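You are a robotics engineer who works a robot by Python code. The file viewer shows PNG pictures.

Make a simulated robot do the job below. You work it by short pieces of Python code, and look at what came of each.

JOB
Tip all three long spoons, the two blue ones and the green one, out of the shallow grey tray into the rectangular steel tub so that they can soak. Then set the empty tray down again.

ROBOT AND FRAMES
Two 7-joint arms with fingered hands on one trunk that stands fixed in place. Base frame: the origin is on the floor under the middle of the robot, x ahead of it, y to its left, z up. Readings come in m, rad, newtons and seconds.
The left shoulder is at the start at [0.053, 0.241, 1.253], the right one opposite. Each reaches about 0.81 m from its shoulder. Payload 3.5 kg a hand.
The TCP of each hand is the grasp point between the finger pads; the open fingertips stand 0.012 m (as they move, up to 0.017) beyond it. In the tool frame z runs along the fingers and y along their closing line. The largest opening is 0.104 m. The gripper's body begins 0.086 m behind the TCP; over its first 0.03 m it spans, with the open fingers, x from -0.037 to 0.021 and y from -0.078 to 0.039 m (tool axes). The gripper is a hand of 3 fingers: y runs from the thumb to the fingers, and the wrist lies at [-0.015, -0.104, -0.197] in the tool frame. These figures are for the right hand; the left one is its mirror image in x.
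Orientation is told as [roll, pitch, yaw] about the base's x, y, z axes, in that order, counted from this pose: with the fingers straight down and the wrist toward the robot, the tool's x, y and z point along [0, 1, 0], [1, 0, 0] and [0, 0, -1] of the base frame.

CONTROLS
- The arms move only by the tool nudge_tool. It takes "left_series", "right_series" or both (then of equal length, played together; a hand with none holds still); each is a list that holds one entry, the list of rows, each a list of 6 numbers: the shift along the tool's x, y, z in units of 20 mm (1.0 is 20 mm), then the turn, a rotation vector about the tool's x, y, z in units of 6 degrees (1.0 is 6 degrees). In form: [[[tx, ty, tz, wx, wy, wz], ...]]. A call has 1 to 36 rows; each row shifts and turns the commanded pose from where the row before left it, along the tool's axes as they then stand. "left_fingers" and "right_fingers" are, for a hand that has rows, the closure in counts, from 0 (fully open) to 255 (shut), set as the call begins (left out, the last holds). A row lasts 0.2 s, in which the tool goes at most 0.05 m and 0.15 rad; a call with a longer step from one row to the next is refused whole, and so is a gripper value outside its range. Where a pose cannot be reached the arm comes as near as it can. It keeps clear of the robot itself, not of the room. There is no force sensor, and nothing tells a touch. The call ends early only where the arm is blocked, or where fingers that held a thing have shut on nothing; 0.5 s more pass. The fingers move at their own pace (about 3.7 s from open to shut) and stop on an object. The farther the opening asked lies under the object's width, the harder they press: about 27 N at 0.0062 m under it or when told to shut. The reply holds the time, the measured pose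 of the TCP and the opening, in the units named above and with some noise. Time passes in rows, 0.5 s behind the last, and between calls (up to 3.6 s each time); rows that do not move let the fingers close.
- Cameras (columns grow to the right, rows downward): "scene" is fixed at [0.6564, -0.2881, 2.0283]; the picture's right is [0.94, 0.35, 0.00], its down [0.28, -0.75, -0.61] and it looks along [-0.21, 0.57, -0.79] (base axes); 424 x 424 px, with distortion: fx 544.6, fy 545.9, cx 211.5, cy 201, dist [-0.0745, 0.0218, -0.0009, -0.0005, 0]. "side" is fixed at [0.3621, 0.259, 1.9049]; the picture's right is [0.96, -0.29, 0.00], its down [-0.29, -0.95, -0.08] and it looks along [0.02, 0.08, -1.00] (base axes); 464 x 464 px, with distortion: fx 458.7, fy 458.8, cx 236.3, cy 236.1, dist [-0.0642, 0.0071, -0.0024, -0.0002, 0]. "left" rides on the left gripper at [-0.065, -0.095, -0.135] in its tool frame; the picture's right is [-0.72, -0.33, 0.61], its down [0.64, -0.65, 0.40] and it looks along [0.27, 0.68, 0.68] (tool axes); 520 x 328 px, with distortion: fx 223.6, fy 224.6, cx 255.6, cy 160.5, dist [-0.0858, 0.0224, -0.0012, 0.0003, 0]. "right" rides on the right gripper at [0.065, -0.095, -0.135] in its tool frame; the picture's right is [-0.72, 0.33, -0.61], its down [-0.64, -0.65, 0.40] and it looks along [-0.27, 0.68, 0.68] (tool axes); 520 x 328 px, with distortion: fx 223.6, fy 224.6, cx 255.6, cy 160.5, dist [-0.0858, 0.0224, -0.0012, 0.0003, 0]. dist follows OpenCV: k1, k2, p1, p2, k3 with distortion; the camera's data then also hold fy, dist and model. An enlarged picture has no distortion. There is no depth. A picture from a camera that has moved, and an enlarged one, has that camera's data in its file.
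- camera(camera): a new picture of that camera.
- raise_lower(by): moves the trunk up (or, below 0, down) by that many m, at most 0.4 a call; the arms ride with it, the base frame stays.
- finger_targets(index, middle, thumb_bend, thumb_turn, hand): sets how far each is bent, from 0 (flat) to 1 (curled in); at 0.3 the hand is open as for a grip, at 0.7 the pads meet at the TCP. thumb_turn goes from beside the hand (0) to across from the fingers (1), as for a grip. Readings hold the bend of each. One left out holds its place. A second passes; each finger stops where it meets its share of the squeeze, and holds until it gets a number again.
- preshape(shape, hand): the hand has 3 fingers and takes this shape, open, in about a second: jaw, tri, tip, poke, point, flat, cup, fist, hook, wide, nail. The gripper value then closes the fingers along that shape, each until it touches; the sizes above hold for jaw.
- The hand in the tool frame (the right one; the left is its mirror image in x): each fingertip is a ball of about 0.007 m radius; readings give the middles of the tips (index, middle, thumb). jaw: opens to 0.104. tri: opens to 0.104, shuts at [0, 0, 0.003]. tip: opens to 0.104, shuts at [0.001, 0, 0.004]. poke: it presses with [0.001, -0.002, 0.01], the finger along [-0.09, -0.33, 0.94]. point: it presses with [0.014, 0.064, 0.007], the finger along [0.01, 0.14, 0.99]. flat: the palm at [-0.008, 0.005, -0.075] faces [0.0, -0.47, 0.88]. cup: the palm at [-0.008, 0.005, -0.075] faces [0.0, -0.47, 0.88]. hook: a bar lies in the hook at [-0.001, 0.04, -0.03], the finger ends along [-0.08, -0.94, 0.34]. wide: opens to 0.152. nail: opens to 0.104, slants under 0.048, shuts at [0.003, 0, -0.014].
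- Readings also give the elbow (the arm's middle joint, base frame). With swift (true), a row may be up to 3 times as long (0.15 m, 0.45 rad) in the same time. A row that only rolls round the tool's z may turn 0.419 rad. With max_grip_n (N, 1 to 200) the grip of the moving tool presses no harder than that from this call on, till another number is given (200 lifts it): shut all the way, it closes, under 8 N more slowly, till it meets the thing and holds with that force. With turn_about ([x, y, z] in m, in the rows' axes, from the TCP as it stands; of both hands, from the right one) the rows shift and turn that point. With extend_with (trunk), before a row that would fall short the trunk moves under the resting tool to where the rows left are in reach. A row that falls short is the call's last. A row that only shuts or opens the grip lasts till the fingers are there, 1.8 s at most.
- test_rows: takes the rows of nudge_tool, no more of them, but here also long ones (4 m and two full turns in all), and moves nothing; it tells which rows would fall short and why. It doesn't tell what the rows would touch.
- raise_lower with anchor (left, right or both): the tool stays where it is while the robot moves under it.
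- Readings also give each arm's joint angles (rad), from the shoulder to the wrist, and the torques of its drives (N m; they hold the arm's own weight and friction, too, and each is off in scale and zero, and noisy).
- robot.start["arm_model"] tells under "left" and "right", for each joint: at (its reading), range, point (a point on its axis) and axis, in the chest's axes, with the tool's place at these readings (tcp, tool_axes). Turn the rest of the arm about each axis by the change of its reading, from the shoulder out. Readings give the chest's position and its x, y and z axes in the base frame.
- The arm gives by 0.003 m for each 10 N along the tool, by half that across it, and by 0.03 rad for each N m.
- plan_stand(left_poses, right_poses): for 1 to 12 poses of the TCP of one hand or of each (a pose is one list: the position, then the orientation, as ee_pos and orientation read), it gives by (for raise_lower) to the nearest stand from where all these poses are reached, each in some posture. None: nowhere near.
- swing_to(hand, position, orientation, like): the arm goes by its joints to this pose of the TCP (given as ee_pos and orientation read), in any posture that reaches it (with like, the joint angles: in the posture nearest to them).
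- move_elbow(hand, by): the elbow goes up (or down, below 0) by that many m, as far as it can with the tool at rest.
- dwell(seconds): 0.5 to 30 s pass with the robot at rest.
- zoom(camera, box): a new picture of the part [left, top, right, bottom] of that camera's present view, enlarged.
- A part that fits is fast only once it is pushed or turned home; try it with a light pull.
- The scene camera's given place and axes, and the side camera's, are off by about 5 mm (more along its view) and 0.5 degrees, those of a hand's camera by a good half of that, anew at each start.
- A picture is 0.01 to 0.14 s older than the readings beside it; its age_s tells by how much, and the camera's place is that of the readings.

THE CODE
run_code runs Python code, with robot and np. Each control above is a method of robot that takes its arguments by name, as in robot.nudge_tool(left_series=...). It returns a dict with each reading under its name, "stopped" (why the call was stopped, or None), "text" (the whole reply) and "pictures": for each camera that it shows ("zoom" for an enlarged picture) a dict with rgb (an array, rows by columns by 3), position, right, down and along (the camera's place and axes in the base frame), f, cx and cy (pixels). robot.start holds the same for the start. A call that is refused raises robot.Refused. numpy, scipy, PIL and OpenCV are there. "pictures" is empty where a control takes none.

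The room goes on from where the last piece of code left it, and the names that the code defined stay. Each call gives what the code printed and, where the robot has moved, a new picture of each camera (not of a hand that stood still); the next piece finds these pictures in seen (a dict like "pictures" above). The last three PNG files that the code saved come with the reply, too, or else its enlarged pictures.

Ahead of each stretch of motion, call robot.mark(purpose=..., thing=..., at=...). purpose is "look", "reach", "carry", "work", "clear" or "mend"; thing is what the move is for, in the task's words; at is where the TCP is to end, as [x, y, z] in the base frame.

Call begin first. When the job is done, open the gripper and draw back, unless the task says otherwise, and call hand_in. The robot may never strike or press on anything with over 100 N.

Request:
begin()

```text
The code runs in /workdir/runs/start0.
t: 0.0
left_ee_pos: [0.3298, 0.4622, 1.2934]
left_orientation: [0.001, -0.001, 0.0]
left_opening: 0.1038
left_shape: jaw
left_bend: [0.3, 0.3, 0.3, 0.97]
left_fingertips: [[-0.0059, 0.0583, 0.003], [0.0117, 0.0596, 0.0042], [0.0002, -0.0594, 0.0023]]
left_joint angles: [0.155, 1.538, 0.897, 1.936, 1.66, -1.874, 0.356]
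left_joint torques: [4.42, 10.69, 4.86, -1.2, -0.19, 0.64, 0.06]
left_elbow: [0.0704, 0.5436, 1.2661]
right_ee_pos: [0.4062, 0.0555, 1.2637]
right_orientation: [0.002, 0.0, 0.0]
right_opening: 0.1037
right_shape: jaw
right_bend: [0.3, 0.3, 0.3, 0.97]
right_fingertips: [[0.0044, 0.0583, 0.0036], [-0.0113, 0.0586, 0.0044], [0.0001, -0.0592, 0.0014]]
right_joint angles: [2.105, 0.054, -1.307, 1.688, -1.749, 1.84, -1.559]
right_joint torques: [9.19, 2.78, 3.72, -2.51, -0.66, -0.06, 0.07]
right_elbow: [0.3237, -0.2307, 1.3921]
trunk travel left (down, up): [-0.349, 0.405]
chest position: [0.0343, -0.0007, 1.2554]
chest axes: [[0.9958, 0.0004, -0.0915], [-0.0004, 1.0, 0.0], [0.0915, 0.0, 0.9958]]
at 0 s; pictures: scene, right, left, side
```

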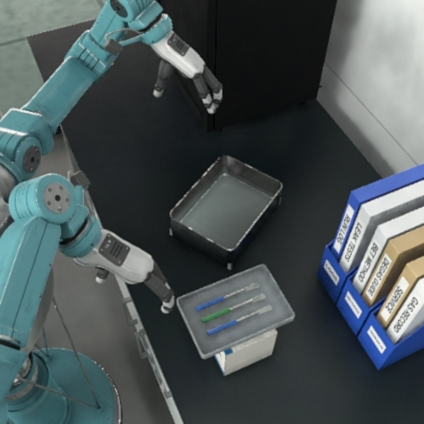

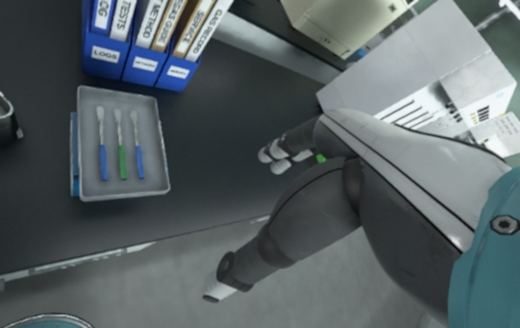

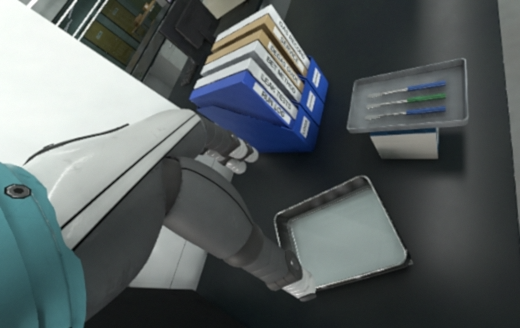

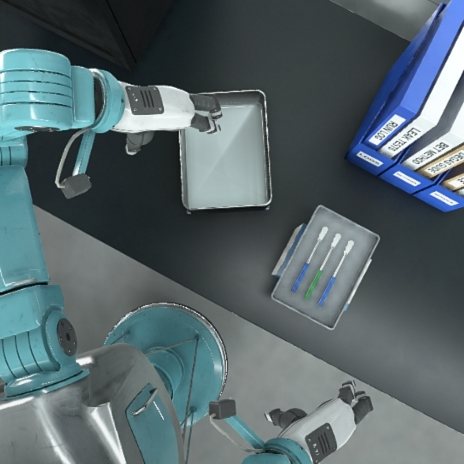

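```python
import json
print(robot.start.keys())
for k,v in robot.start['pictures'].items():
    print(k,{a:(b if a!='rgb' else b.shape) for a,b in v.items()})
print(robot.start['arm_model'])
z1=robot.zoom(camera='scene',box=[160,245,310,395])
z2=robot.zoom(camera='side',box=[255,195,395,335])
print(z1['text'])
print({a:(b if a!='rgb' else b.shape) for a,b in z1['pictures']['zoom'].items()})
```

```text
dict_keys(['stopped', 'text', 't', 'left_ee_pos', 'left_orientation', 'left_opening', 'left_shape', 'left_bend', 'left_fingertips', 'left_joint angles', 'left_joint torques', 'left_elbow', 'right_ee_pos', 'right_orientation', 'right_opening', 'right_shape', 'right_bend', 'right_fingertips', 'right_joint angles', 'right_joint torques', 'right_elbow', 'trunk travel left (down, up)', 'chest position', 'chest axes', 'pictures', 'arm_model'])
scene {'position': array([ 0.6564, -0.2881,  2.0283]), 'right': array([0.9377, 0.3473, 0.    ]), 'down': array([ 0.2761, -0.7454, -0.6068]), 'along': array([-0.2108,  0.569 , -0.7949]), 'f': 544.6, 'cx': 211.5, 'cy': 201.0, 'fy': 545.9, 'dist': array([-0.0745,  0.0218, -0.0009, -0.0005,  0.    ]), 'model': 'radial', 'age_s': 0.064, 'rgb': (424, 424, 3)}
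right {'position': array([0.3126, 0.1198, 1.3978]), 'right': array([ 0.3268, -0.7186,  0.6139]), 'down': array([-0.6523, -0.6415, -0.4036]), 'along': array([ 0.6838, -0.2686, -0.6785]), 'f': 223.6, 'cx': 255.6, 'cy': 160.5, 'fy': 224.6, 'dist': array([-0.0858,  0.0224, -0.0012,  0.0003,  0.    ]), 'model': 'radial', 'age_s': 0.03, 'rgb': (328, 520, 3)}
left {'position': array([0.2351, 0.398 , 1.4281]), 'right': array([-0.3251, -0.7189, -0.6144]), 'down': array([-0.6545,  0.64  , -0.4026]), 'along': array([ 0.6826,  0.2712, -0.6785]), 'f': 223.6, 'cx': 255.6, 'cy': 160.5, 'fy': 224.6, 'dist': array([-0.0858,  0.0224, -0.0012,  0.0003,  0.    ]), 'model': 'radial', 'age_s': 0.046, 'rgb': (328, 520, 3)}
side {'position': array([0.3621, 0.259 , 1.9049]), 'right': array([ 0.9571, -0.2897,  0.    ]), 'down': array([-0.2888, -0.9541, -0.079 ]), 'along': array([ 0.0229,  0.0756, -0.9969]), 'f': 458.7, 'cx': 236.3, 'cy': 236.1, 'fy': 458.8, 'dist': array([-0.0642,  0.0071, -0.0024, -0.0002,  0.    ]), 'model': 'radial', 'age_s': 0.083, 'rgb': (464, 464, 3)}
{'left': {'at': [0.15551, 1.53764, 0.8971, 1.93609, 1.65981, -1.87466, 0.35657], 'range': [[-1.15192, 2.96706], [-0.40143, 2.56563], [-2.56563, 2.56563], [0.03491, 2.51327], [-2.86234, 2.86234], [-2.00713, 2.00713], [-3.00197, 3.00197]], 'point': [[0.02, 0.1735, 0.0], [0.02, 0.2405, 0.0], [0.0205, 0.3309, -0.003], [0.0358, 0.5427, 0.0151], [0.0821, 0.5401, 0.0964], [0.1693, 0.4771, 0.2521], [0.2063, 0.4771, 0.2114]], 'axis': [[0.0, -1.0, 0.0], [0.9879, 0.0, 0.1548], [-0.0051, -0.9994, 0.0328], [0.8686, -0.0207, -0.495], [-0.4609, 0.3328, -0.8227], [-0.2583, -0.9372, -0.2344], [-0.6722, 0.0001, 0.7403]], 'slides': [False, False, False, False, False, False, False], 'tcp': [0.2913, 0.462, 0.0652], 'tool_axes': [[-0.0002, 1.0, -0.0003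], [0.9958, 0.0002, 0.0913], [0.0913, -0.0003, -0.9958]]}, 'right': {'at': [2.10557, 0.05463, -1.3076, 1.68808, -1.74847, 1.8401, -1.55928], 'range': [[-1.15192, 2.96706], [-0.40143, 2.56563], [-2.56563, 2.56563], [0.03491, 2.51327], [-2.86234, 2.86234], [-2.00713, 2.00713], [-3.00197, 3.00197]], 'point': [[0.02, -0.1735, 0.0], [0.02, -0.2405, 0.0], [0.0977, -0.2455, 0.046], [0.2766, -0.2293, 0.1607], [0.2841, -0.1417, 0.1929], [0.2487, 0.0407, 0.2288], [0.2856, 0.0407, 0.1881]], 'axis': [[0.0, -1.0, 0.0], [0.5097, 0.0, -0.8604], [0.8591, -0.0546, 0.5089], [-0.5043, -0.2598, 0.8235], [-0.1872, 0.9639, 0.1895], [-0.7405, -0.0118, -0.6719], [0.672, 0.0, -0.7406]], 'slides': [False, False, False, False, False, False, False], 'tcp': [0.3706, 0.0558, 0.0419], 'tool_axes': [[-0.0002, 1.0, -0.0002], [0.9959, 0.0002, 0.091], [0.091, -0.0002, -0.9959]]}}
2.79 times; it has an f, cx and cy of its own
{'position': array([ 0.6564, -0.2881,  2.0283]), 'right': array([0.9377, 0.3473, 0.    ]), 'down': array([ 0.2761, -0.7454, -0.6068]), 'along': array([-0.2108,  0.569 , -0.7949]), 'f': 1517.6, 'cx': 145.2, 'cy': -122.4, 'age_s': 0.064, 'rgb': (424, 424, 3)}
at 0 s; pictures: 002_zoom.png, 003_zoom.png
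```

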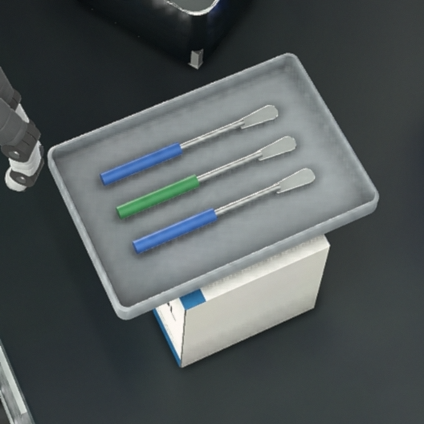

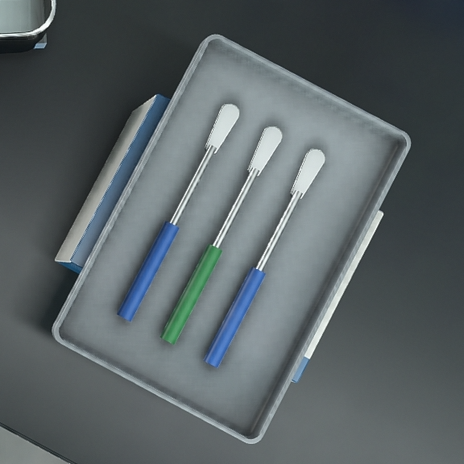

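```python
from PIL import Image
z3=robot.zoom(camera='scene',box=[155,140,295,280])
z4=robot.zoom(camera='side',box=[160,80,300,220])
z5=robot.zoom(camera='left',box=[330,45,490,175])
z6=robot.zoom(camera='right',box=[50,75,200,215])
Z={n:z['pictures']['zoom'] for n,z in zip(['z1','z2','z3','z4','z5','z6'],[z1,z2,z3,z4,z5,z6])}
def save(p,name,s=2):
    im=Image.fromarray(p['rgb']); im=im.resize((im.width*s,im.height*s),Image.LANCZOS); im.save(name)
save(Z['z3'],'a.png');save(Z['z4'],'b.png');
for k in Z: print(k,Z[k]['rgb'].shape,Z[k]['f'])
```

```text
z1 (424, 424, 3) 1517.6
z2 (464, 464, 3) 1498.8
z3 (424, 424, 3) 1644.7
z4 (464, 464, 3) 1509.8
z5 (327, 520, 3) 522.2
z6 (327, 520, 3) 489.9
at 0 s; pictures: a.png, b.png
```

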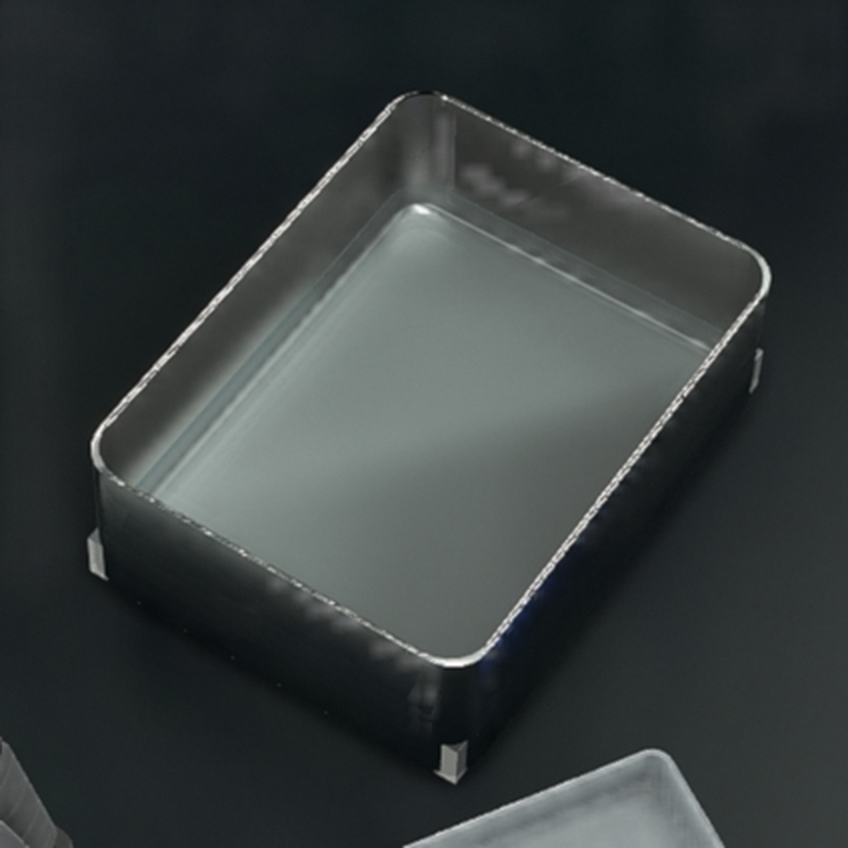

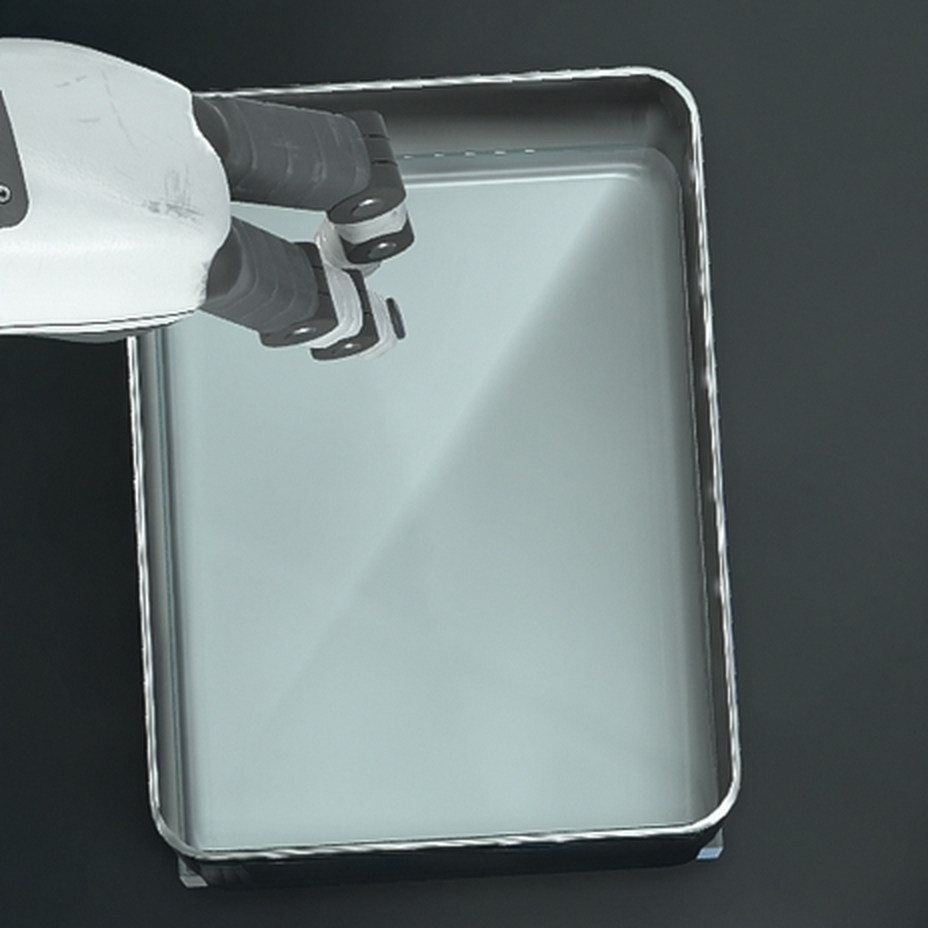

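```python
save(Z['z5'],'c.png');save(Z['z6'],'d.png')
```

```text
at 0 s; pictures: c.png, d.png
```

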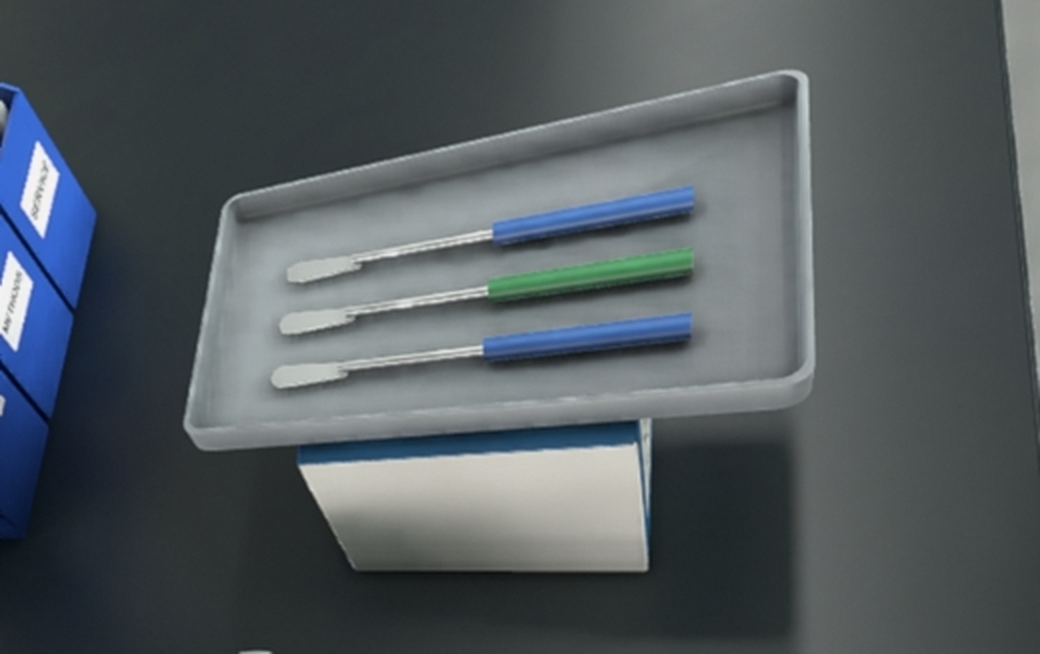

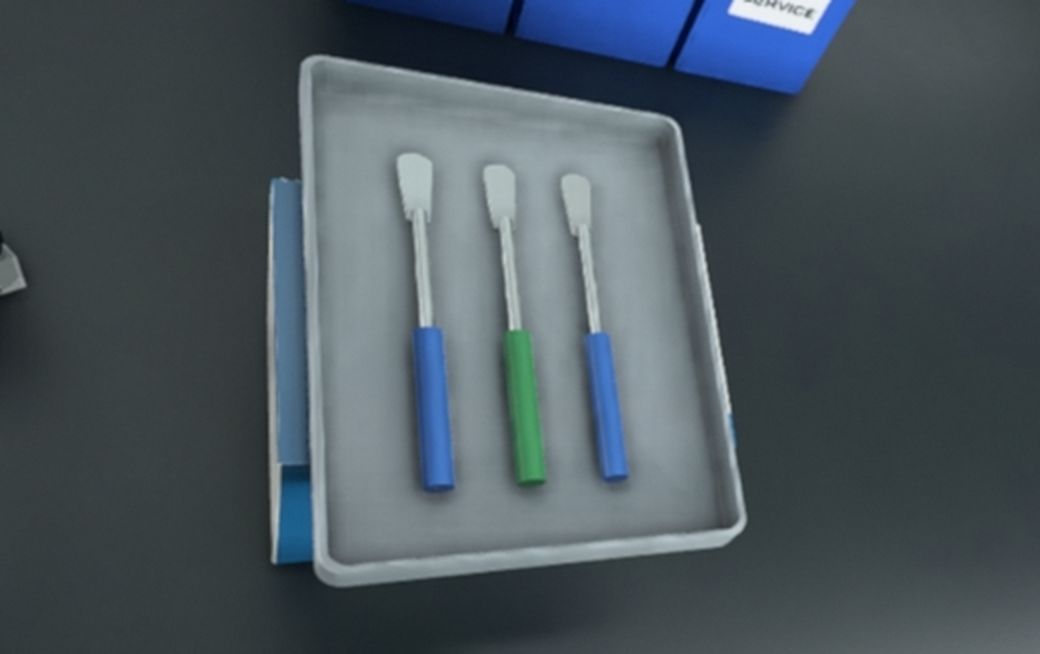

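```python
import cv2
def ray(p,uv):
    u,v=uv
    if 'dist' in p and p['dist'] is not None:
        K=np.array([[p['f'],0,p['cx']],[0,p.get('fy',p['f']),p['cy']],[0,0,1.]])
        x,y=cv2.undistortPoints(np.array([[[u,v]]],float),K,np.array(p['dist'],float))[0,0]
    else:
        x=(u-p['cx'])/p['f']; y=(v-p['cy'])/p['f']
    d=np.array(p['along'])+x*np.array(p['right'])+y*np.array(p['down'])
    return np.array(p['position']),d/np.linalg.norm(d)
def tri(obs):
    A=np.zeros((3,3));b=np.zeros(3);rs=[]
    for p,uv in obs:
        o,d=ray(p,uv);M=np.eye(3)-np.outer(d,d);A+=M;b+=M@o;rs.append((o,M))
    X=np.linalg.solve(A,b)
    return X.round(4),[round(float(np.linalg.norm(M@(X-o))),4) for o,M in rs]
def onz(p,uv,z):
    o,d=ray(p,uv);return (o+d*(z-o[2])/d[2]).round(4)
def proj(p,X):
    X=np.atleast_2d(X)-np.array(p['position'])
    x=X@np.array(p['right']);y=X@np.array(p['down']);z=X@np.array(p['along'])
    x=x/z;y=y/z
    if 'dist' in p and p['dist'] is not None:
        k1,k2,p1,p2,k3=p['dist'];r2=x*x+y*y;s=1+k1*r2+k2*r2*r2
        x,y=x*s+2*p1*x*y+p2*(r2+2*x*x),y*s+p1*(r2+2*y*y)+2*p2*x*y
    return np.stack([p['cx']+p['f']*x,p['cy']+p.get('fy',p['f'])*y],1)
h=lambda u,v:((u+.5)/2-.5,(v+.5)/2-.5)
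pts={
'NL':[(45,150),(50,335),h(815,378),h(313,572)],
'FL':[(293,50),(212,31),h(182,432),h(300,52)],
'FR':[(382,200),(414,139),h(226,197),h(678,118)],
'NR':[(122,315),(256,447),h(808,66),h(749,532)],
'b1neck':[(181,149),(172,225),h(485,349),h(428,327)],
'gneck':[(198,181),(214,248),h(489,290),h(517,331)],
'b2neck':[(215,215),(259,271),h(494,233),h(597,334)],
'b1end':[(102,179),(125,318),h(691,326),h(438,486)],
'b1tip':[(277,110),(232,104),h(271,377),h(413,153)],
}
for k,v in pts.items():
    ob=list(zip([Z['z1'],Z['z2'],Z['z5'],Z['z6']],v))
    print(k,tri(ob),tri(ob[:2]),tri(ob[2:]))
print('box NL top',tri([(Z['z2'],(56,261)),(Z['z5'],h(641,443)),(Z['z6'],h(279,465))]))
print('box FL top',tri([(Z['z2'],(157,95)),(Z['z5'],h(299,465)),(Z['z6'],h(273,180))]))
print('box NL top',tri([(Z['z5'],h(638,443)),(Z['z6'],h(279,465))]))
print('box NL bot',tri([(Z['z5'],h(648,570)),(Z['z6'],h(275,563))]))
print('box NR top',tri([(Z['z1'],(186,309)),(Z['z2'],(298,383))]))
print('box FR top',tri([(Z['z1'],(330,245)),(Z['z2'],(384,212))]))
# tub
for k,a,b in [('NL',h(80,455),h(152,862)),('NR',h(463,678),h(742,825)),('FR',h(782,263),h(692,65))]:
    print('tub',k,tri([(Z['z3'],a),(Z['z4'],b)]))
print('foot NR',tri([(Z['z3'],h(455,783)),(Z['z4'],h(722,857))]))
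print('foot NL',tri([(Z['z3'],h(92,572)),(Z['z4'],h(183,886))]))
```

```text
NL (array([0.4068, 0.1891, 0.9908]), [0.0076, 0.0067, 0.0009, 0.0019]) (array([0.4062, 0.1892, 0.9897]), [0.0072, 0.0072]) (array([0.4076, 0.189 , 0.9899]), [0.0013, 0.0013])
FL (array([0.557 , 0.3383, 0.9912]), [0.0075, 0.0061, 0.0018, 0.0023]) (array([0.5562, 0.3375, 0.9927]), [0.0068, 0.0068]) (array([0.5604, 0.3395, 0.987 ]), [0.0013, 0.0013])
FR (array([0.6561, 0.2387, 0.9907]), [0.0075, 0.0055, 0.0025, 0.0038]) (array([0.6551, 0.2387, 0.9897]), [0.0065, 0.0065]) (array([0.6626, 0.2387, 0.9849]), [0.0023, 0.0023])
NR (array([0.5067, 0.0887, 0.9892]), [0.007, 0.0063, 0.0022, 0.0038]) (array([0.5059, 0.0894, 0.9884]), [0.0066, 0.0066]) (array([0.5112, 0.0857, 0.9825]), [0.0022, 0.0022])
b1neck (array([0.5006, 0.2315, 0.9794]), [0.0073, 0.0052, 0.002, 0.0037]) (array([0.4997, 0.2314, 0.9781]), [0.0062, 0.0062]) (array([0.5032, 0.2318, 0.9765]), [0.0026, 0.0026])
gneck (array([0.5215, 0.2105, 0.9797]), [0.0071, 0.0049, 0.0019, 0.0037]) (array([0.5204, 0.2106, 0.978 ]), [0.0059, 0.0059]) (array([0.5251, 0.2104, 0.9756]), [0.0023, 0.0023])
b2neck (array([0.5429, 0.1891, 0.9796]), [0.0076, 0.0055, 0.002, 0.0034]) (array([0.5419, 0.1888, 0.9789]), [0.0066, 0.0066]) (array([0.5465, 0.189 , 0.9756]), [0.0022, 0.0022])
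b1end (array([0.4543, 0.1859, 0.9799]), [0.0078, 0.0063, 0.002, 0.0028]) (array([0.4537, 0.1853, 0.9823]), [0.007, 0.007]) (array([0.4569, 0.1855, 0.9751]), [0.0018, 0.0018])
b1tip (array([0.5595, 0.2913, 0.9768]), [0.0077, 0.0057, 0.0016, 0.0035]) (array([0.5584, 0.292 , 0.9741]), [0.0067, 0.0067]) (array([0.5637, 0.2918, 0.9725]), [0.0019, 0.0019])
box NL top (array([0.4327, 0.2297, 0.9699]), [0.0047, 0.002, 0.0044])
box FL top (array([0.5224, 0.3135, 0.9624]), [0.0017, 0.0027, 0.0014])
box NL top (array([0.4356, 0.2275, 0.9658]), [0.0017, 0.0017])
box NL bot (array([0.4365, 0.2269, 0.8438]), [0.0019, 0.0019])
box NR top (array([0.5451, 0.1158, 0.9717]), [0.0068, 0.0068])
box FR top (array([0.6288, 0.2002, 0.9704]), [0.0071, 0.0071])
tub NL (array([0.2866, 0.4162, 0.9383]), [0.0052, 0.0052])
tub NR (array([0.4702, 0.3709, 0.9392]), [0.0076, 0.0076])
tub FR (array([0.5293, 0.616 , 0.9395]), [0.0074, 0.0074])
foot NR (array([0.4695, 0.3718, 0.8569]), [0.0081, 0.0081])
foot NL (array([0.2868, 0.4187, 0.8496]), [0.0068, 0.0068])
at 0 s; pictures: none, as the robot has not moved
```

```python
for n,c,b in [('z7','scene',[140,30,240,130]),('z8','scene',[85,225,185,325]),('z9','side',[260,355,380,464]),('z10','right',[190,100,400,320]),('z11','left',[150,100,350,320]),('z12','side',[115,70,235,190])]:
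    Z[n]=robot.zoom(camera=c,box=b)['pictures']['zoom']
save(Z['z7'],'a.png');save(Z['z8'],'b.png');save(Z['z9'],'c.png')
```

```text
at 0 s; pictures: a.png, b.png, c.png
```

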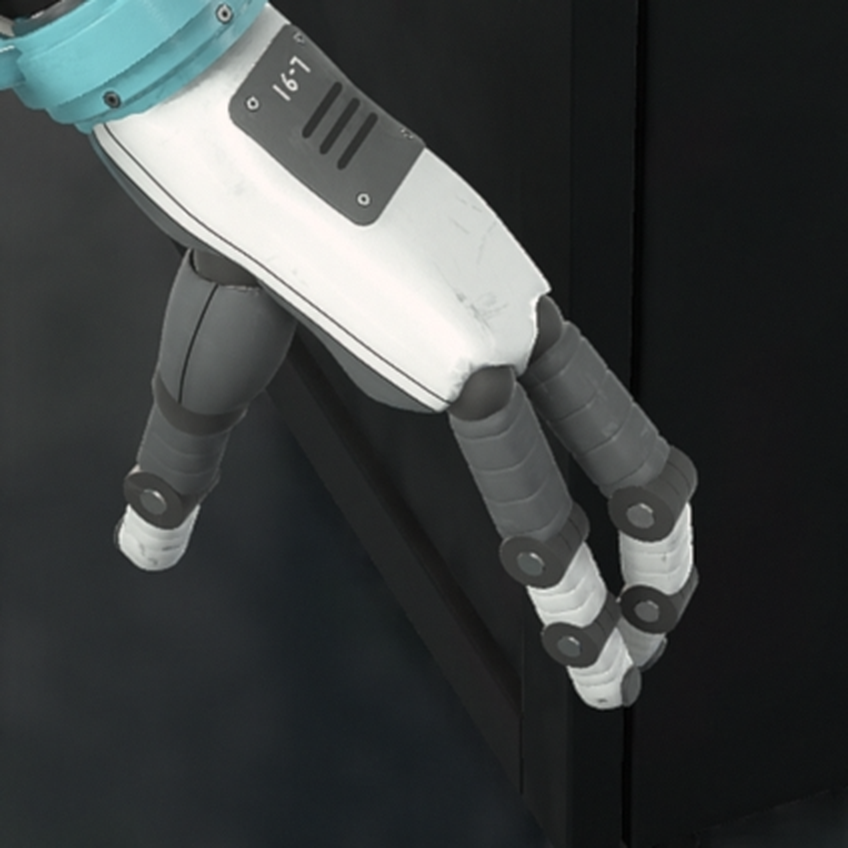

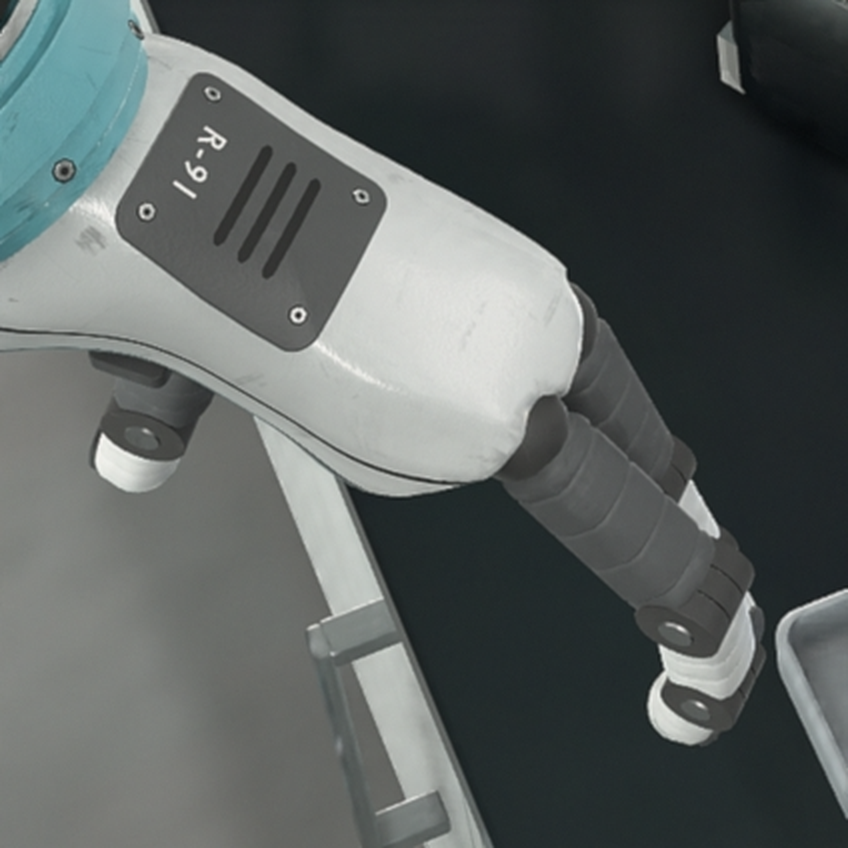

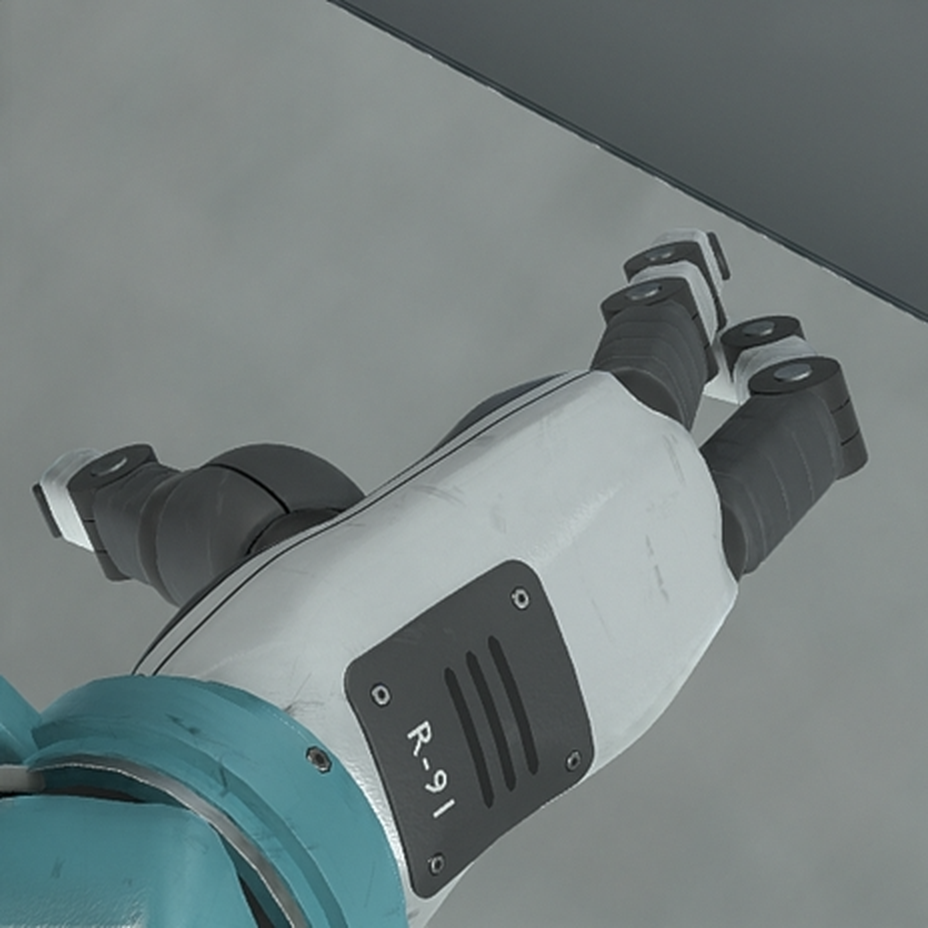

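```python
save(Z['z10'],'d.png');save(Z['z11'],'e.png');save(Z['z12'],'f.png')
```

```text
at 0 s; pictures: d.png, e.png, f.png
```

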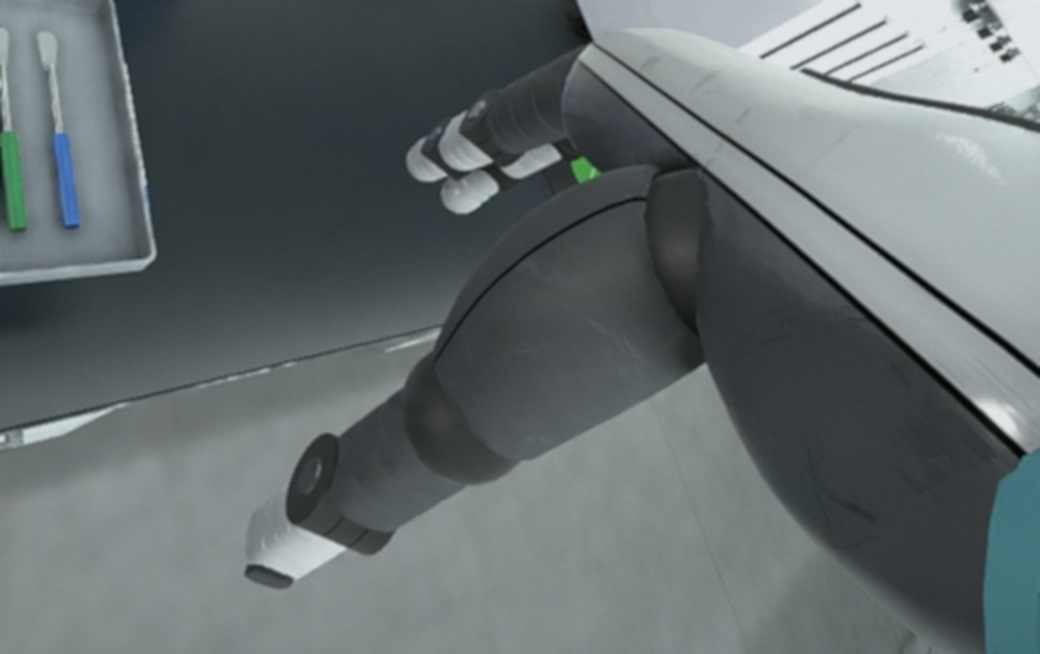

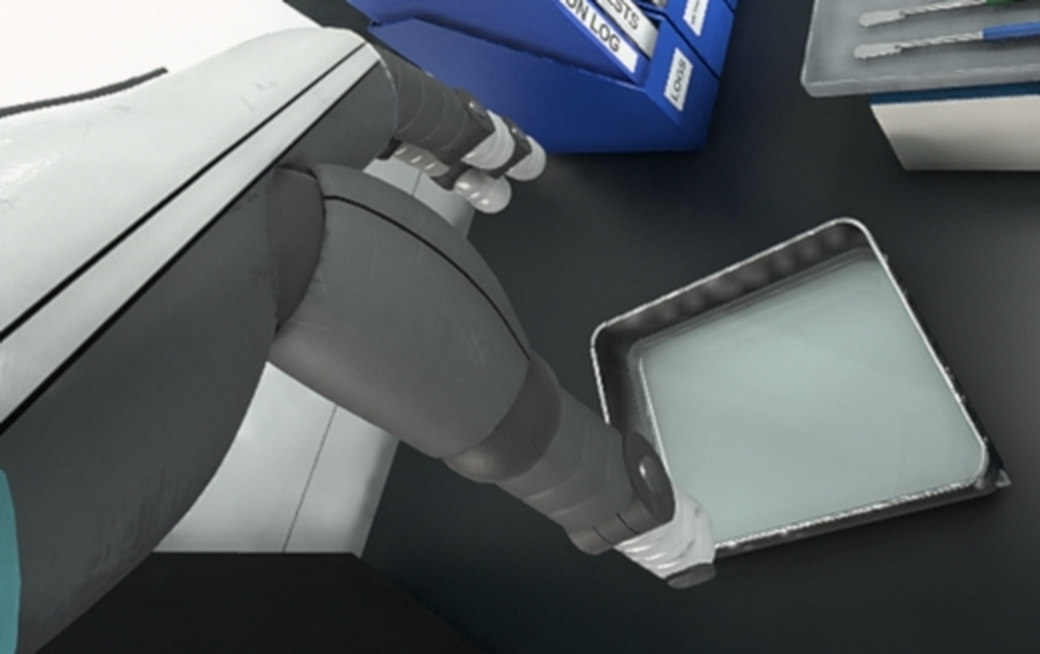

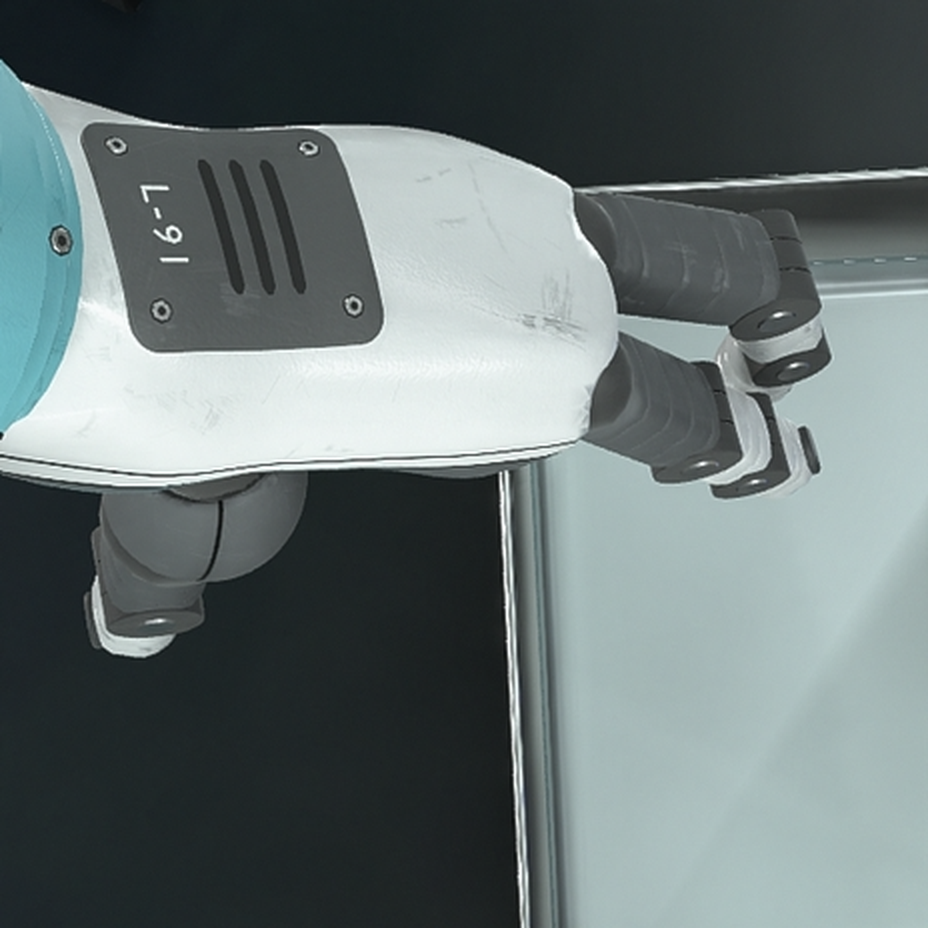

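```python
from scipy.spatial.transform import Rotation as Rot
from scipy.optimize import least_squares
R0=np.array([[0,1,0],[1,0,0],[0,0,-1.]]).T
def ori2R(o): return Rot.from_euler('xyz',o).as_matrix()@R0
def R2ori(R): return Rot.from_matrix(R@R0.T).as_euler('xyz')
S=robot.start
TL=(np.array(S['left_ee_pos']),ori2R(S['left_orientation']));TR=(np.array(S['right_ee_pos']),ori2R(S['right_orientation']))
camof={'z1':'scene','z2':'side','z3':'scene','z4':'side','z5':'left','z6':'right','z7':'scene','z8':'scene','z9':'side','z10':'right','z11':'left','z12':'side'}
handof={'z7':'L','z8':'R','z9':'R','z10':'R','z11':'L','z12':'L'}
hp={
's1':{'z8':(212,93),'z9':(379,694),'z7':(252,103),'z12':(161,311)},
's2':{'z8':(361,196),'z9':(520,598),'z7':(363,199),'z12':(353,305)},
's3':{'z8':(297,315),'z9':(573,762),'z7':(408,132),'z12':(309,148)},
's4':{'z8':(146,212),'z9':(436,863),'z7':(300,38),'z12':(116,145)},
'iPIP':{'z7':(530,562),'z12':(703,468),'z9':(645,293),'z10':(478,108),'z11':(477,109)},
'iDIP':{'z7':(568,644),'z12':(753,484),'z9':(660,253),'z10':(435,133)},
'mPIP':{'z7':(640,514),'z12':(775,323),'z9':(793,372)},
'mDIP':{'z7':(646,609),'z12':(793,371),'z9':(760,328)},
'tIP':{'z7':(153,499),'z12':(155,621),'z9':(112,463),'z10':(311,474),'z11':(648,471)},
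}
known=[('z10',(425,160),[0.0055,0.0585,0.003]),('z10',(463,195),[-0.0113,0.059,0.004]),('z11',(527,160),[0.0055,0.0585,0.003]),('z11',(490,194),[-0.0113,0.059,0.004]),
('z7',(600,682),[0.0055,0.0585,0.003]),('z7',(152,540),[0,-0.0595,0.002]),('z8',(682,710),[-0.0113,0.059,0.004]),('z8',(135,455),[0,-0.0595,0.002])]
cams=['scene','side','left','right']
def corr(p,c):
    q=dict(p);B=np.array([p['right'],p['down'],p['along']]).T
    B2=B@Rot.from_rotvec(c[3:]).as_matrix()
    q['position']=np.array(p['position'])+B@c[:3];q['right'],q['down'],q['along']=B2.T
    return q
def hw(z,x):
    x=np.array(x,float)
    if handof[z]=='L': return TL[0]+TL[1]@(x*[-1,1,1])
    return TR[0]+TR[1]@x
wp={k:dict(zip(['z1','z2','z5','z6'],v)) for k,v in pts.items()}
wp['tubNL']={'z3':h(80,455),'z4':h(152,862)};wp['tubNR']={'z3':h(463,678),'z4':h(742,825),'z11':h(1000,478)};wp['tubFR']={'z3':h(782,263),'z4':h(692,65),'z11':h(855,210)}
x0=[0]*24
for k in wp: x0+=list(tri([(Z[z],uv) for z,uv in wp[k].items()])[0])
for k in hp: x0+=[0,0,-0.05]
def res(x):
    C={c:x[6*i:6*i+6] for i,c in enumerate(cams)};r=[]
    for c in cams:
        s=1 if c in('scene','side') else .55
        r+=list(C[c]/(s*np.array([.004,.004,.007,.006,.006,.006])))
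    P={z:corr(Z[z],C[camof[z]]) for z in camof}
    i=24
    for k in wp:
        for z,uv in wp[k].items(): r+=list((proj(P[z],x[i:i+3])[0]-uv)/1.5)
        i+=3
    for k in hp:
        for z,uv in hp[k].items(): r+=list((proj(P[z],hw(z,x[i:i+3]))[0]-h(*uv))/2.0)
        i+=3
    for z,uv,X in known: r+=list((proj(P[z],hw(z,X))[0]-h(*uv))/3.0)
    return np.array(r)
sol=least_squares(res,np.array(x0,float),x_scale=0.01)
x=sol.x;print(sol.cost,len(sol.fun),len(x))
CC={c:x[6*i:6*i+6] for i,c in enumerate(cams)}
np.set_printoptions(suppress=True,precision=4,linewidth=150)
for c in cams: print(c,CC[c])
cov=np.linalg.inv(sol.jac.T@sol.jac);sd=np.sqrt(np.diag(cov))
i=24;W={}
for k in list(wp)+list(hp): W[k]=x[i:i+3];print(k,x[i:i+3],sd[i:i+3]);i+=3
P={z:corr(Z[z],CC[camof[z]]) for z in camof}
print('box NL top',tri([(P['z5'],h(638,443)),(P['z6'],h(279,465))]))
print('box FL top',tri([(P['z2'],(157,95)),(P['z5'],h(299,465)),(P['z6'],h(273,180))]))
print('box NL bot',tri([(P['z5'],h(648,570)),(P['z6'],h(275,563)),(P['z2'],(56,261))]))
print('box NR top',tri([(P['z1'],(186,309)),(P['z2'],(298,383))]))
print('box FR top',tri([(P['z1'],(330,245)),(P['z2'],(384,212))]))
print('foot NR',tri([(P['z3'],h(455,783)),(P['z4'],h(722,857))]))
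print('foot NL',tri([(P['z3'],h(92,572)),(P['z4'],h(183,886))]))
for n,c,b in [('z13','scene',[170,290,235,365]),('z14','right',[75,165,175,210]),('z15','left',[420,50,480,135])]:
    Z[n]=robot.zoom(camera=c,box=b)['pictures']['zoom'];P[n]=corr(Z[n],CC[c])
save(Z['z13'],'a.png');save(Z['z14'],'b.png');save(Z['z15'],'c.png')
```

```text
7125.620528928175 200 87
scene [ 0.0274 -0.0342 -0.0119 -0.0331 -0.0192 -0.0018]
side [ 0.0124 -0.0061  0.0007 -0.0127 -0.0241 -0.0013]
left [ 0.0049  0.     -0.0243  0.0175 -0.048   0.0549]
right [-0.0031 -0.0013 -0.0038 -0.0149 -0.0025 -0.0127]
NL [0.4036 0.1901 0.9694] [0.0011 0.0008 0.0025]
FL [0.5561 0.3405 0.98  ] [0.0013 0.001  0.0025]
FR [0.6565 0.239  0.9783] [0.0015 0.0009 0.0025]
NR [0.5056 0.0862 0.9692] [0.0012 0.0009 0.0024]
b1neck [0.4997 0.2329 0.9626] [0.0012 0.0008 0.0025]
gneck [0.5209 0.2112 0.9629] [0.0012 0.0008 0.0025]
b2neck [0.5427 0.1891 0.9627] [0.0013 0.0008 0.0025]
b1end [0.4528 0.1864 0.9595] [0.0011 0.0008 0.0026]
b1tip [0.5589 0.2932 0.963 ] [0.0013 0.0009 0.0026]
tubNL [0.2752 0.4217 0.9029] [0.0015 0.0018 0.0048]
tubNR [0.4471 0.4163 0.7667] [0.0016 0.0018 0.005 ]
tubFR [0.5257 0.6016 0.918 ] [0.0015 0.0023 0.0041]
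s1 [ 0.0085 -0.0201 -0.1409] [0.0007 0.0008 0.0013]
s2 [ 0.0083  0.0042 -0.1219] [0.0007 0.0008 0.0013]
s3 [-0.0161  0.0045 -0.1216] [0.0007 0.0008 0.0012]
s4 [-0.0159 -0.0196 -0.1406] [0.0007 0.0008 0.0013]
iPIP [ 0.018   0.0451 -0.037 ] [0.0007 0.0008 0.0012]
iDIP [ 0.0152  0.0527 -0.01  ] [0.0008 0.0008 0.0015]
mPIP [-0.0001  0.0642 -0.0415] [0.001  0.0008 0.0019]
mDIP [-0.0014  0.0656 -0.0114] [0.001  0.0008 0.002 ]
tIP [ 0.006  -0.0552 -0.0099] [0.0009 0.0007 0.0016]
box NL top (array([0.4344, 0.2316, 0.9473]), [0.0021, 0.0021])
box FL top (array([0.515 , 0.3152, 0.9631]), [0.0049, 0.0091, 0.0047])
box NL bot (array([0.433 , 0.2319, 0.8191]), [0.011, 0.003, 0.0083])
box NR top (array([0.5453, 0.1143, 0.9456]), [0.0012, 0.0012])
box FR top (array([0.6308, 0.2015, 0.9426]), [0.0015, 0.0015])
foot NR (array([0.4638, 0.3766, 0.8144]), [0.0015, 0.0015])
foot NL (array([0.2724, 0.4252, 0.8029]), [0.001, 0.001])
at 0 s; pictures: a.png, b.png, c.png
```

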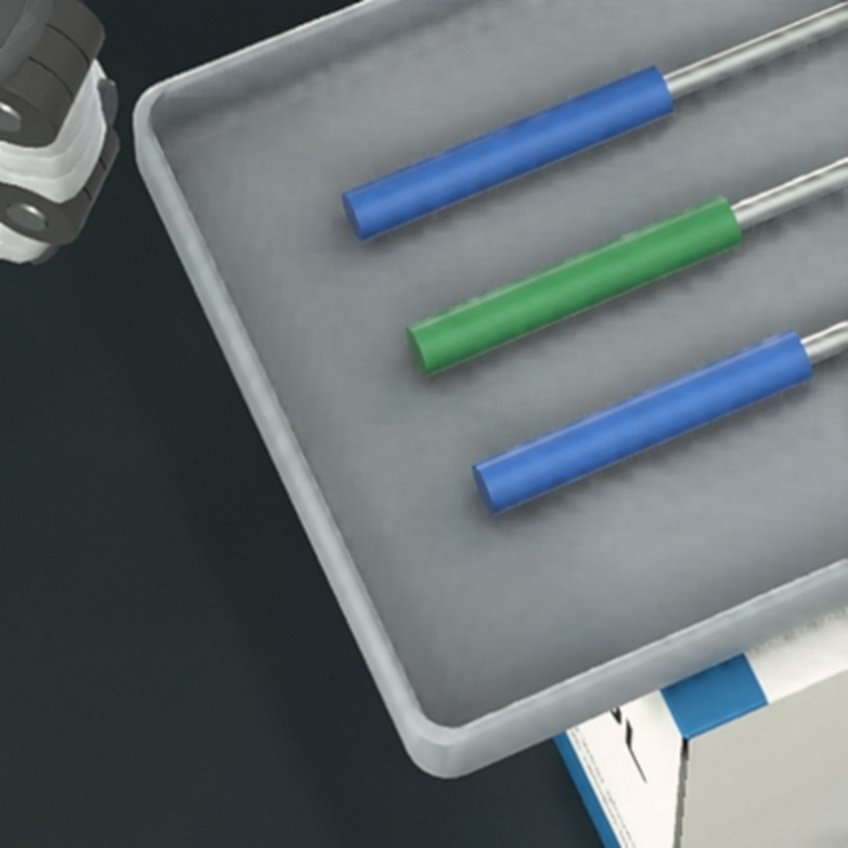

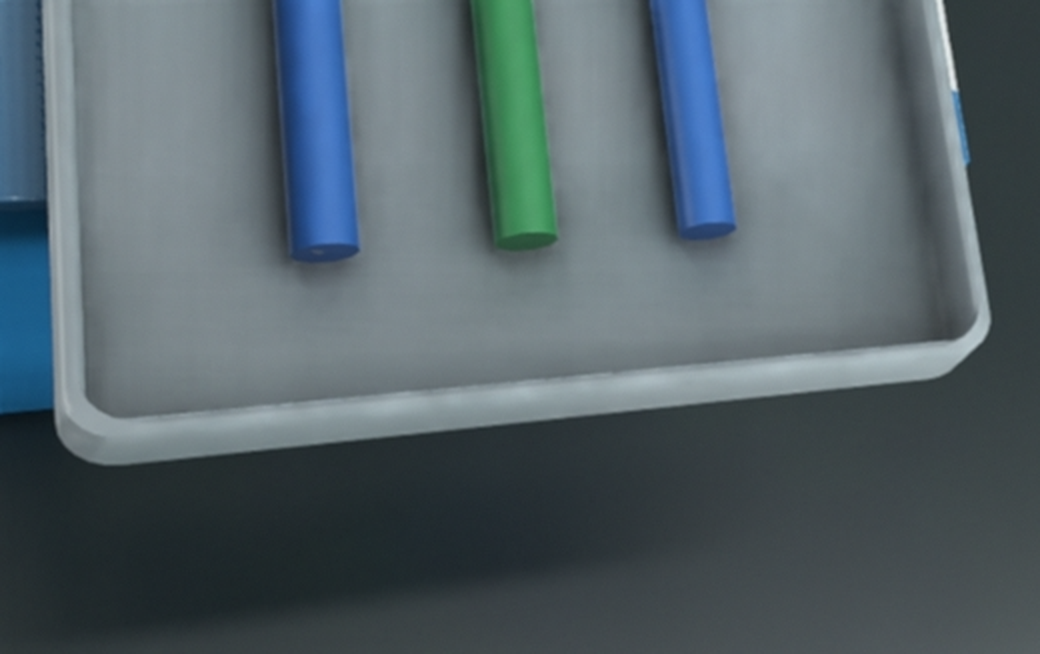

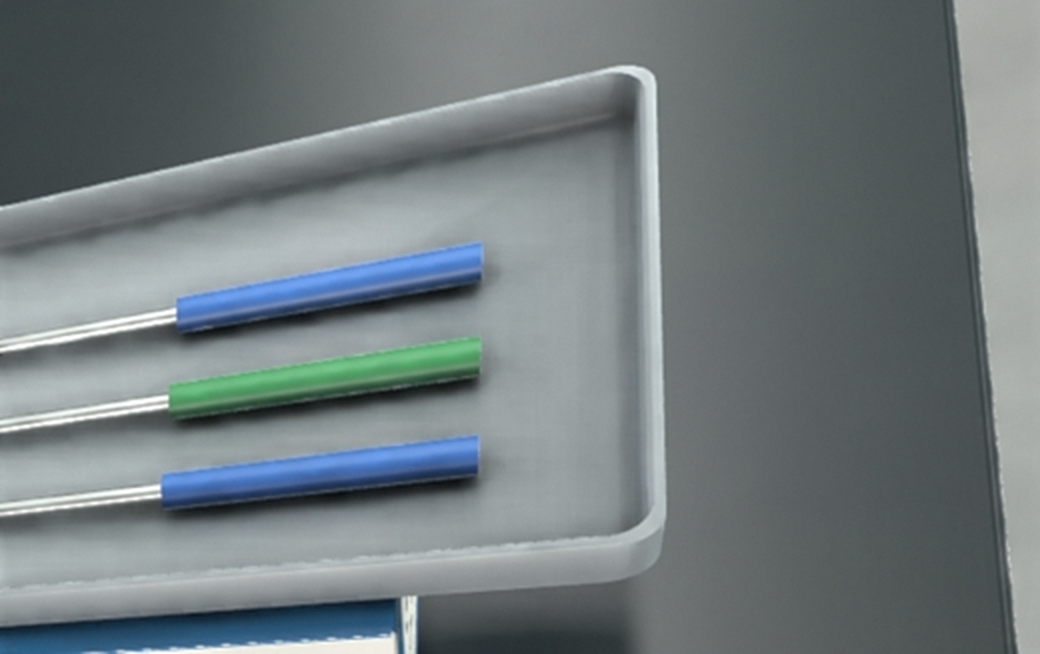

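```python
wp['tubNL']={'z3':h(80,455),'z4':h(152,862),'z11':h(996,477)};wp['tubNR']={'z3':h(463,678),'z4':h(742,825),'z11':h(855,210)};wp['tubFR']={'z3':h(782,263),'z4':h(692,65),'z11':h(588,332)}
sol=least_squares(res,np.array(x0,float),x_scale=0.01)
sol=least_squares(res,sol.x,x_scale=0.01,loss='soft_l1',f_scale=2.)
x=sol.x;print(sol.cost,len(sol.fun),len(x),np.abs(sol.fun).max(),np.argsort(-np.abs(sol.fun))[:8])
CC={c:x[6*i:6*i+6] for i,c in enumerate(cams)}
for c in cams: print(c,CC[c])
cov=np.linalg.inv(sol.jac.T@sol.jac);sd=np.sqrt(np.diag(cov))
i=24;W={}
for k in list(wp)+list(hp): W[k]=x[i:i+3];print(k,x[i:i+3],sd[i:i+3]);i+=3
camof2=dict(camof,z13='scene',z14='right',z15='left')
P={z:corr(Z[z],CC[camof2[z]]) for z in camof2}
print('box NL top',tri([(P['z5'],h(638,443)),(P['z6'],h(279,465))]))
print('box FL top',tri([(P['z5'],h(299,465)),(P['z6'],h(273,180))]))
print('box NL bot',tri([(P['z5'],h(648,570)),(P['z6'],h(275,563)),(P['z2'],(56,261))]))
print('box FL bot',tri([(P['z5'],h(355,570)),(P['z2'],(134,110))]))
print('box NR top',tri([(P['z1'],(186,309)),(P['z2'],(298,383))]))
print('box FR top',tri([(P['z1'],(330,245)),(P['z2'],(384,212))]))
print('foot NR',tri([(P['z3'],h(455,783)),(P['z4'],h(722,857))]))
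print('foot NL',tri([(P['z3'],h(92,572)),(P['z4'],h(183,886))]))
```

```text
17.989247804569644 202 87 1.4424516182835798 [96  4 99 12 22 13 27 66]
scene [-0.0003  0.0006 -0.0026  0.0029  0.008  -0.0047]
side [-0.0035 -0.0007 -0.0036 -0.0029  0.0016  0.0018]
left [-0.0027 -0.0024  0.0007  0.0008 -0.0001 -0.0007]
right [-0.0007 -0.0016  0.0016 -0.     -0.004  -0.0009]
NL [0.4089 0.1904 0.9932] [0.0011 0.0008 0.0024]
FL [0.5598 0.34   0.992 ] [0.0014 0.001  0.0024]
FR [0.659  0.2401 0.9913] [0.0016 0.0009 0.0024]
NR [0.509  0.0902 0.9908] [0.0012 0.0009 0.0023]
b1neck [0.503  0.2328 0.9809] [0.0012 0.0008 0.0024]
gneck [0.5239 0.2118 0.981 ] [0.0013 0.0008 0.0024]
b2neck [0.5454 0.1904 0.9808] [0.0013 0.0008 0.0024]
b1end [0.4567 0.1872 0.9818] [0.0011 0.0008 0.0024]
b1tip [0.5621 0.293  0.9775] [0.0014 0.0009 0.0025]
tubNL [0.2897 0.4185 0.9399] [0.0013 0.0016 0.0038]
tubNR [0.4739 0.373  0.9409] [0.0013 0.0013 0.0033]
tubFR [0.5335 0.6195 0.9399] [0.0015 0.0024 0.0039]
s1 [ 0.0042 -0.024  -0.1345] [0.0007 0.0008 0.0012]
s2 [ 0.0042  0.0011 -0.1165] [0.0007 0.0008 0.0012]
s3 [-0.0205  0.0014 -0.1167] [0.0007 0.0008 0.0012]
s4 [-0.0206 -0.0234 -0.1346] [0.0007 0.0008 0.0012]
iPIP [ 0.0164  0.0446 -0.0369] [0.0007 0.0008 0.0012]
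iDIP [ 0.0147  0.0529 -0.0136] [0.0008 0.0008 0.0014]
mPIP [-0.0018  0.0637 -0.0427] [0.001  0.0008 0.0018]
mDIP [-0.0026  0.0657 -0.0142] [0.001  0.0008 0.0019]
tIP [ 0.0101 -0.0528 -0.0203] [0.0009 0.0007 0.0016]
box NL top (array([0.436 , 0.2287, 0.9711]), [0.0, 0.0])
box FL top (array([0.5206, 0.313 , 0.969 ]), [0.0002, 0.0002])
box NL bot (array([0.4367, 0.2284, 0.8508]), [0.0003, 0.0001, 0.0003])
box FL bot (array([0.5211, 0.3138, 0.8513]), [0.0005, 0.0005])
box NR top (array([0.5484, 0.1169, 0.9738]), [0.0001, 0.0001])
box FR top (array([0.6324, 0.2014, 0.9724]), [0.0005, 0.0005])
foot NR (array([0.4734, 0.3738, 0.8587]), [0.0009, 0.0009])
foot NL (array([0.2906, 0.4207, 0.8521]), [0.0004, 0.0004])
at 0 s; pictures: none, as the robot has not moved
```

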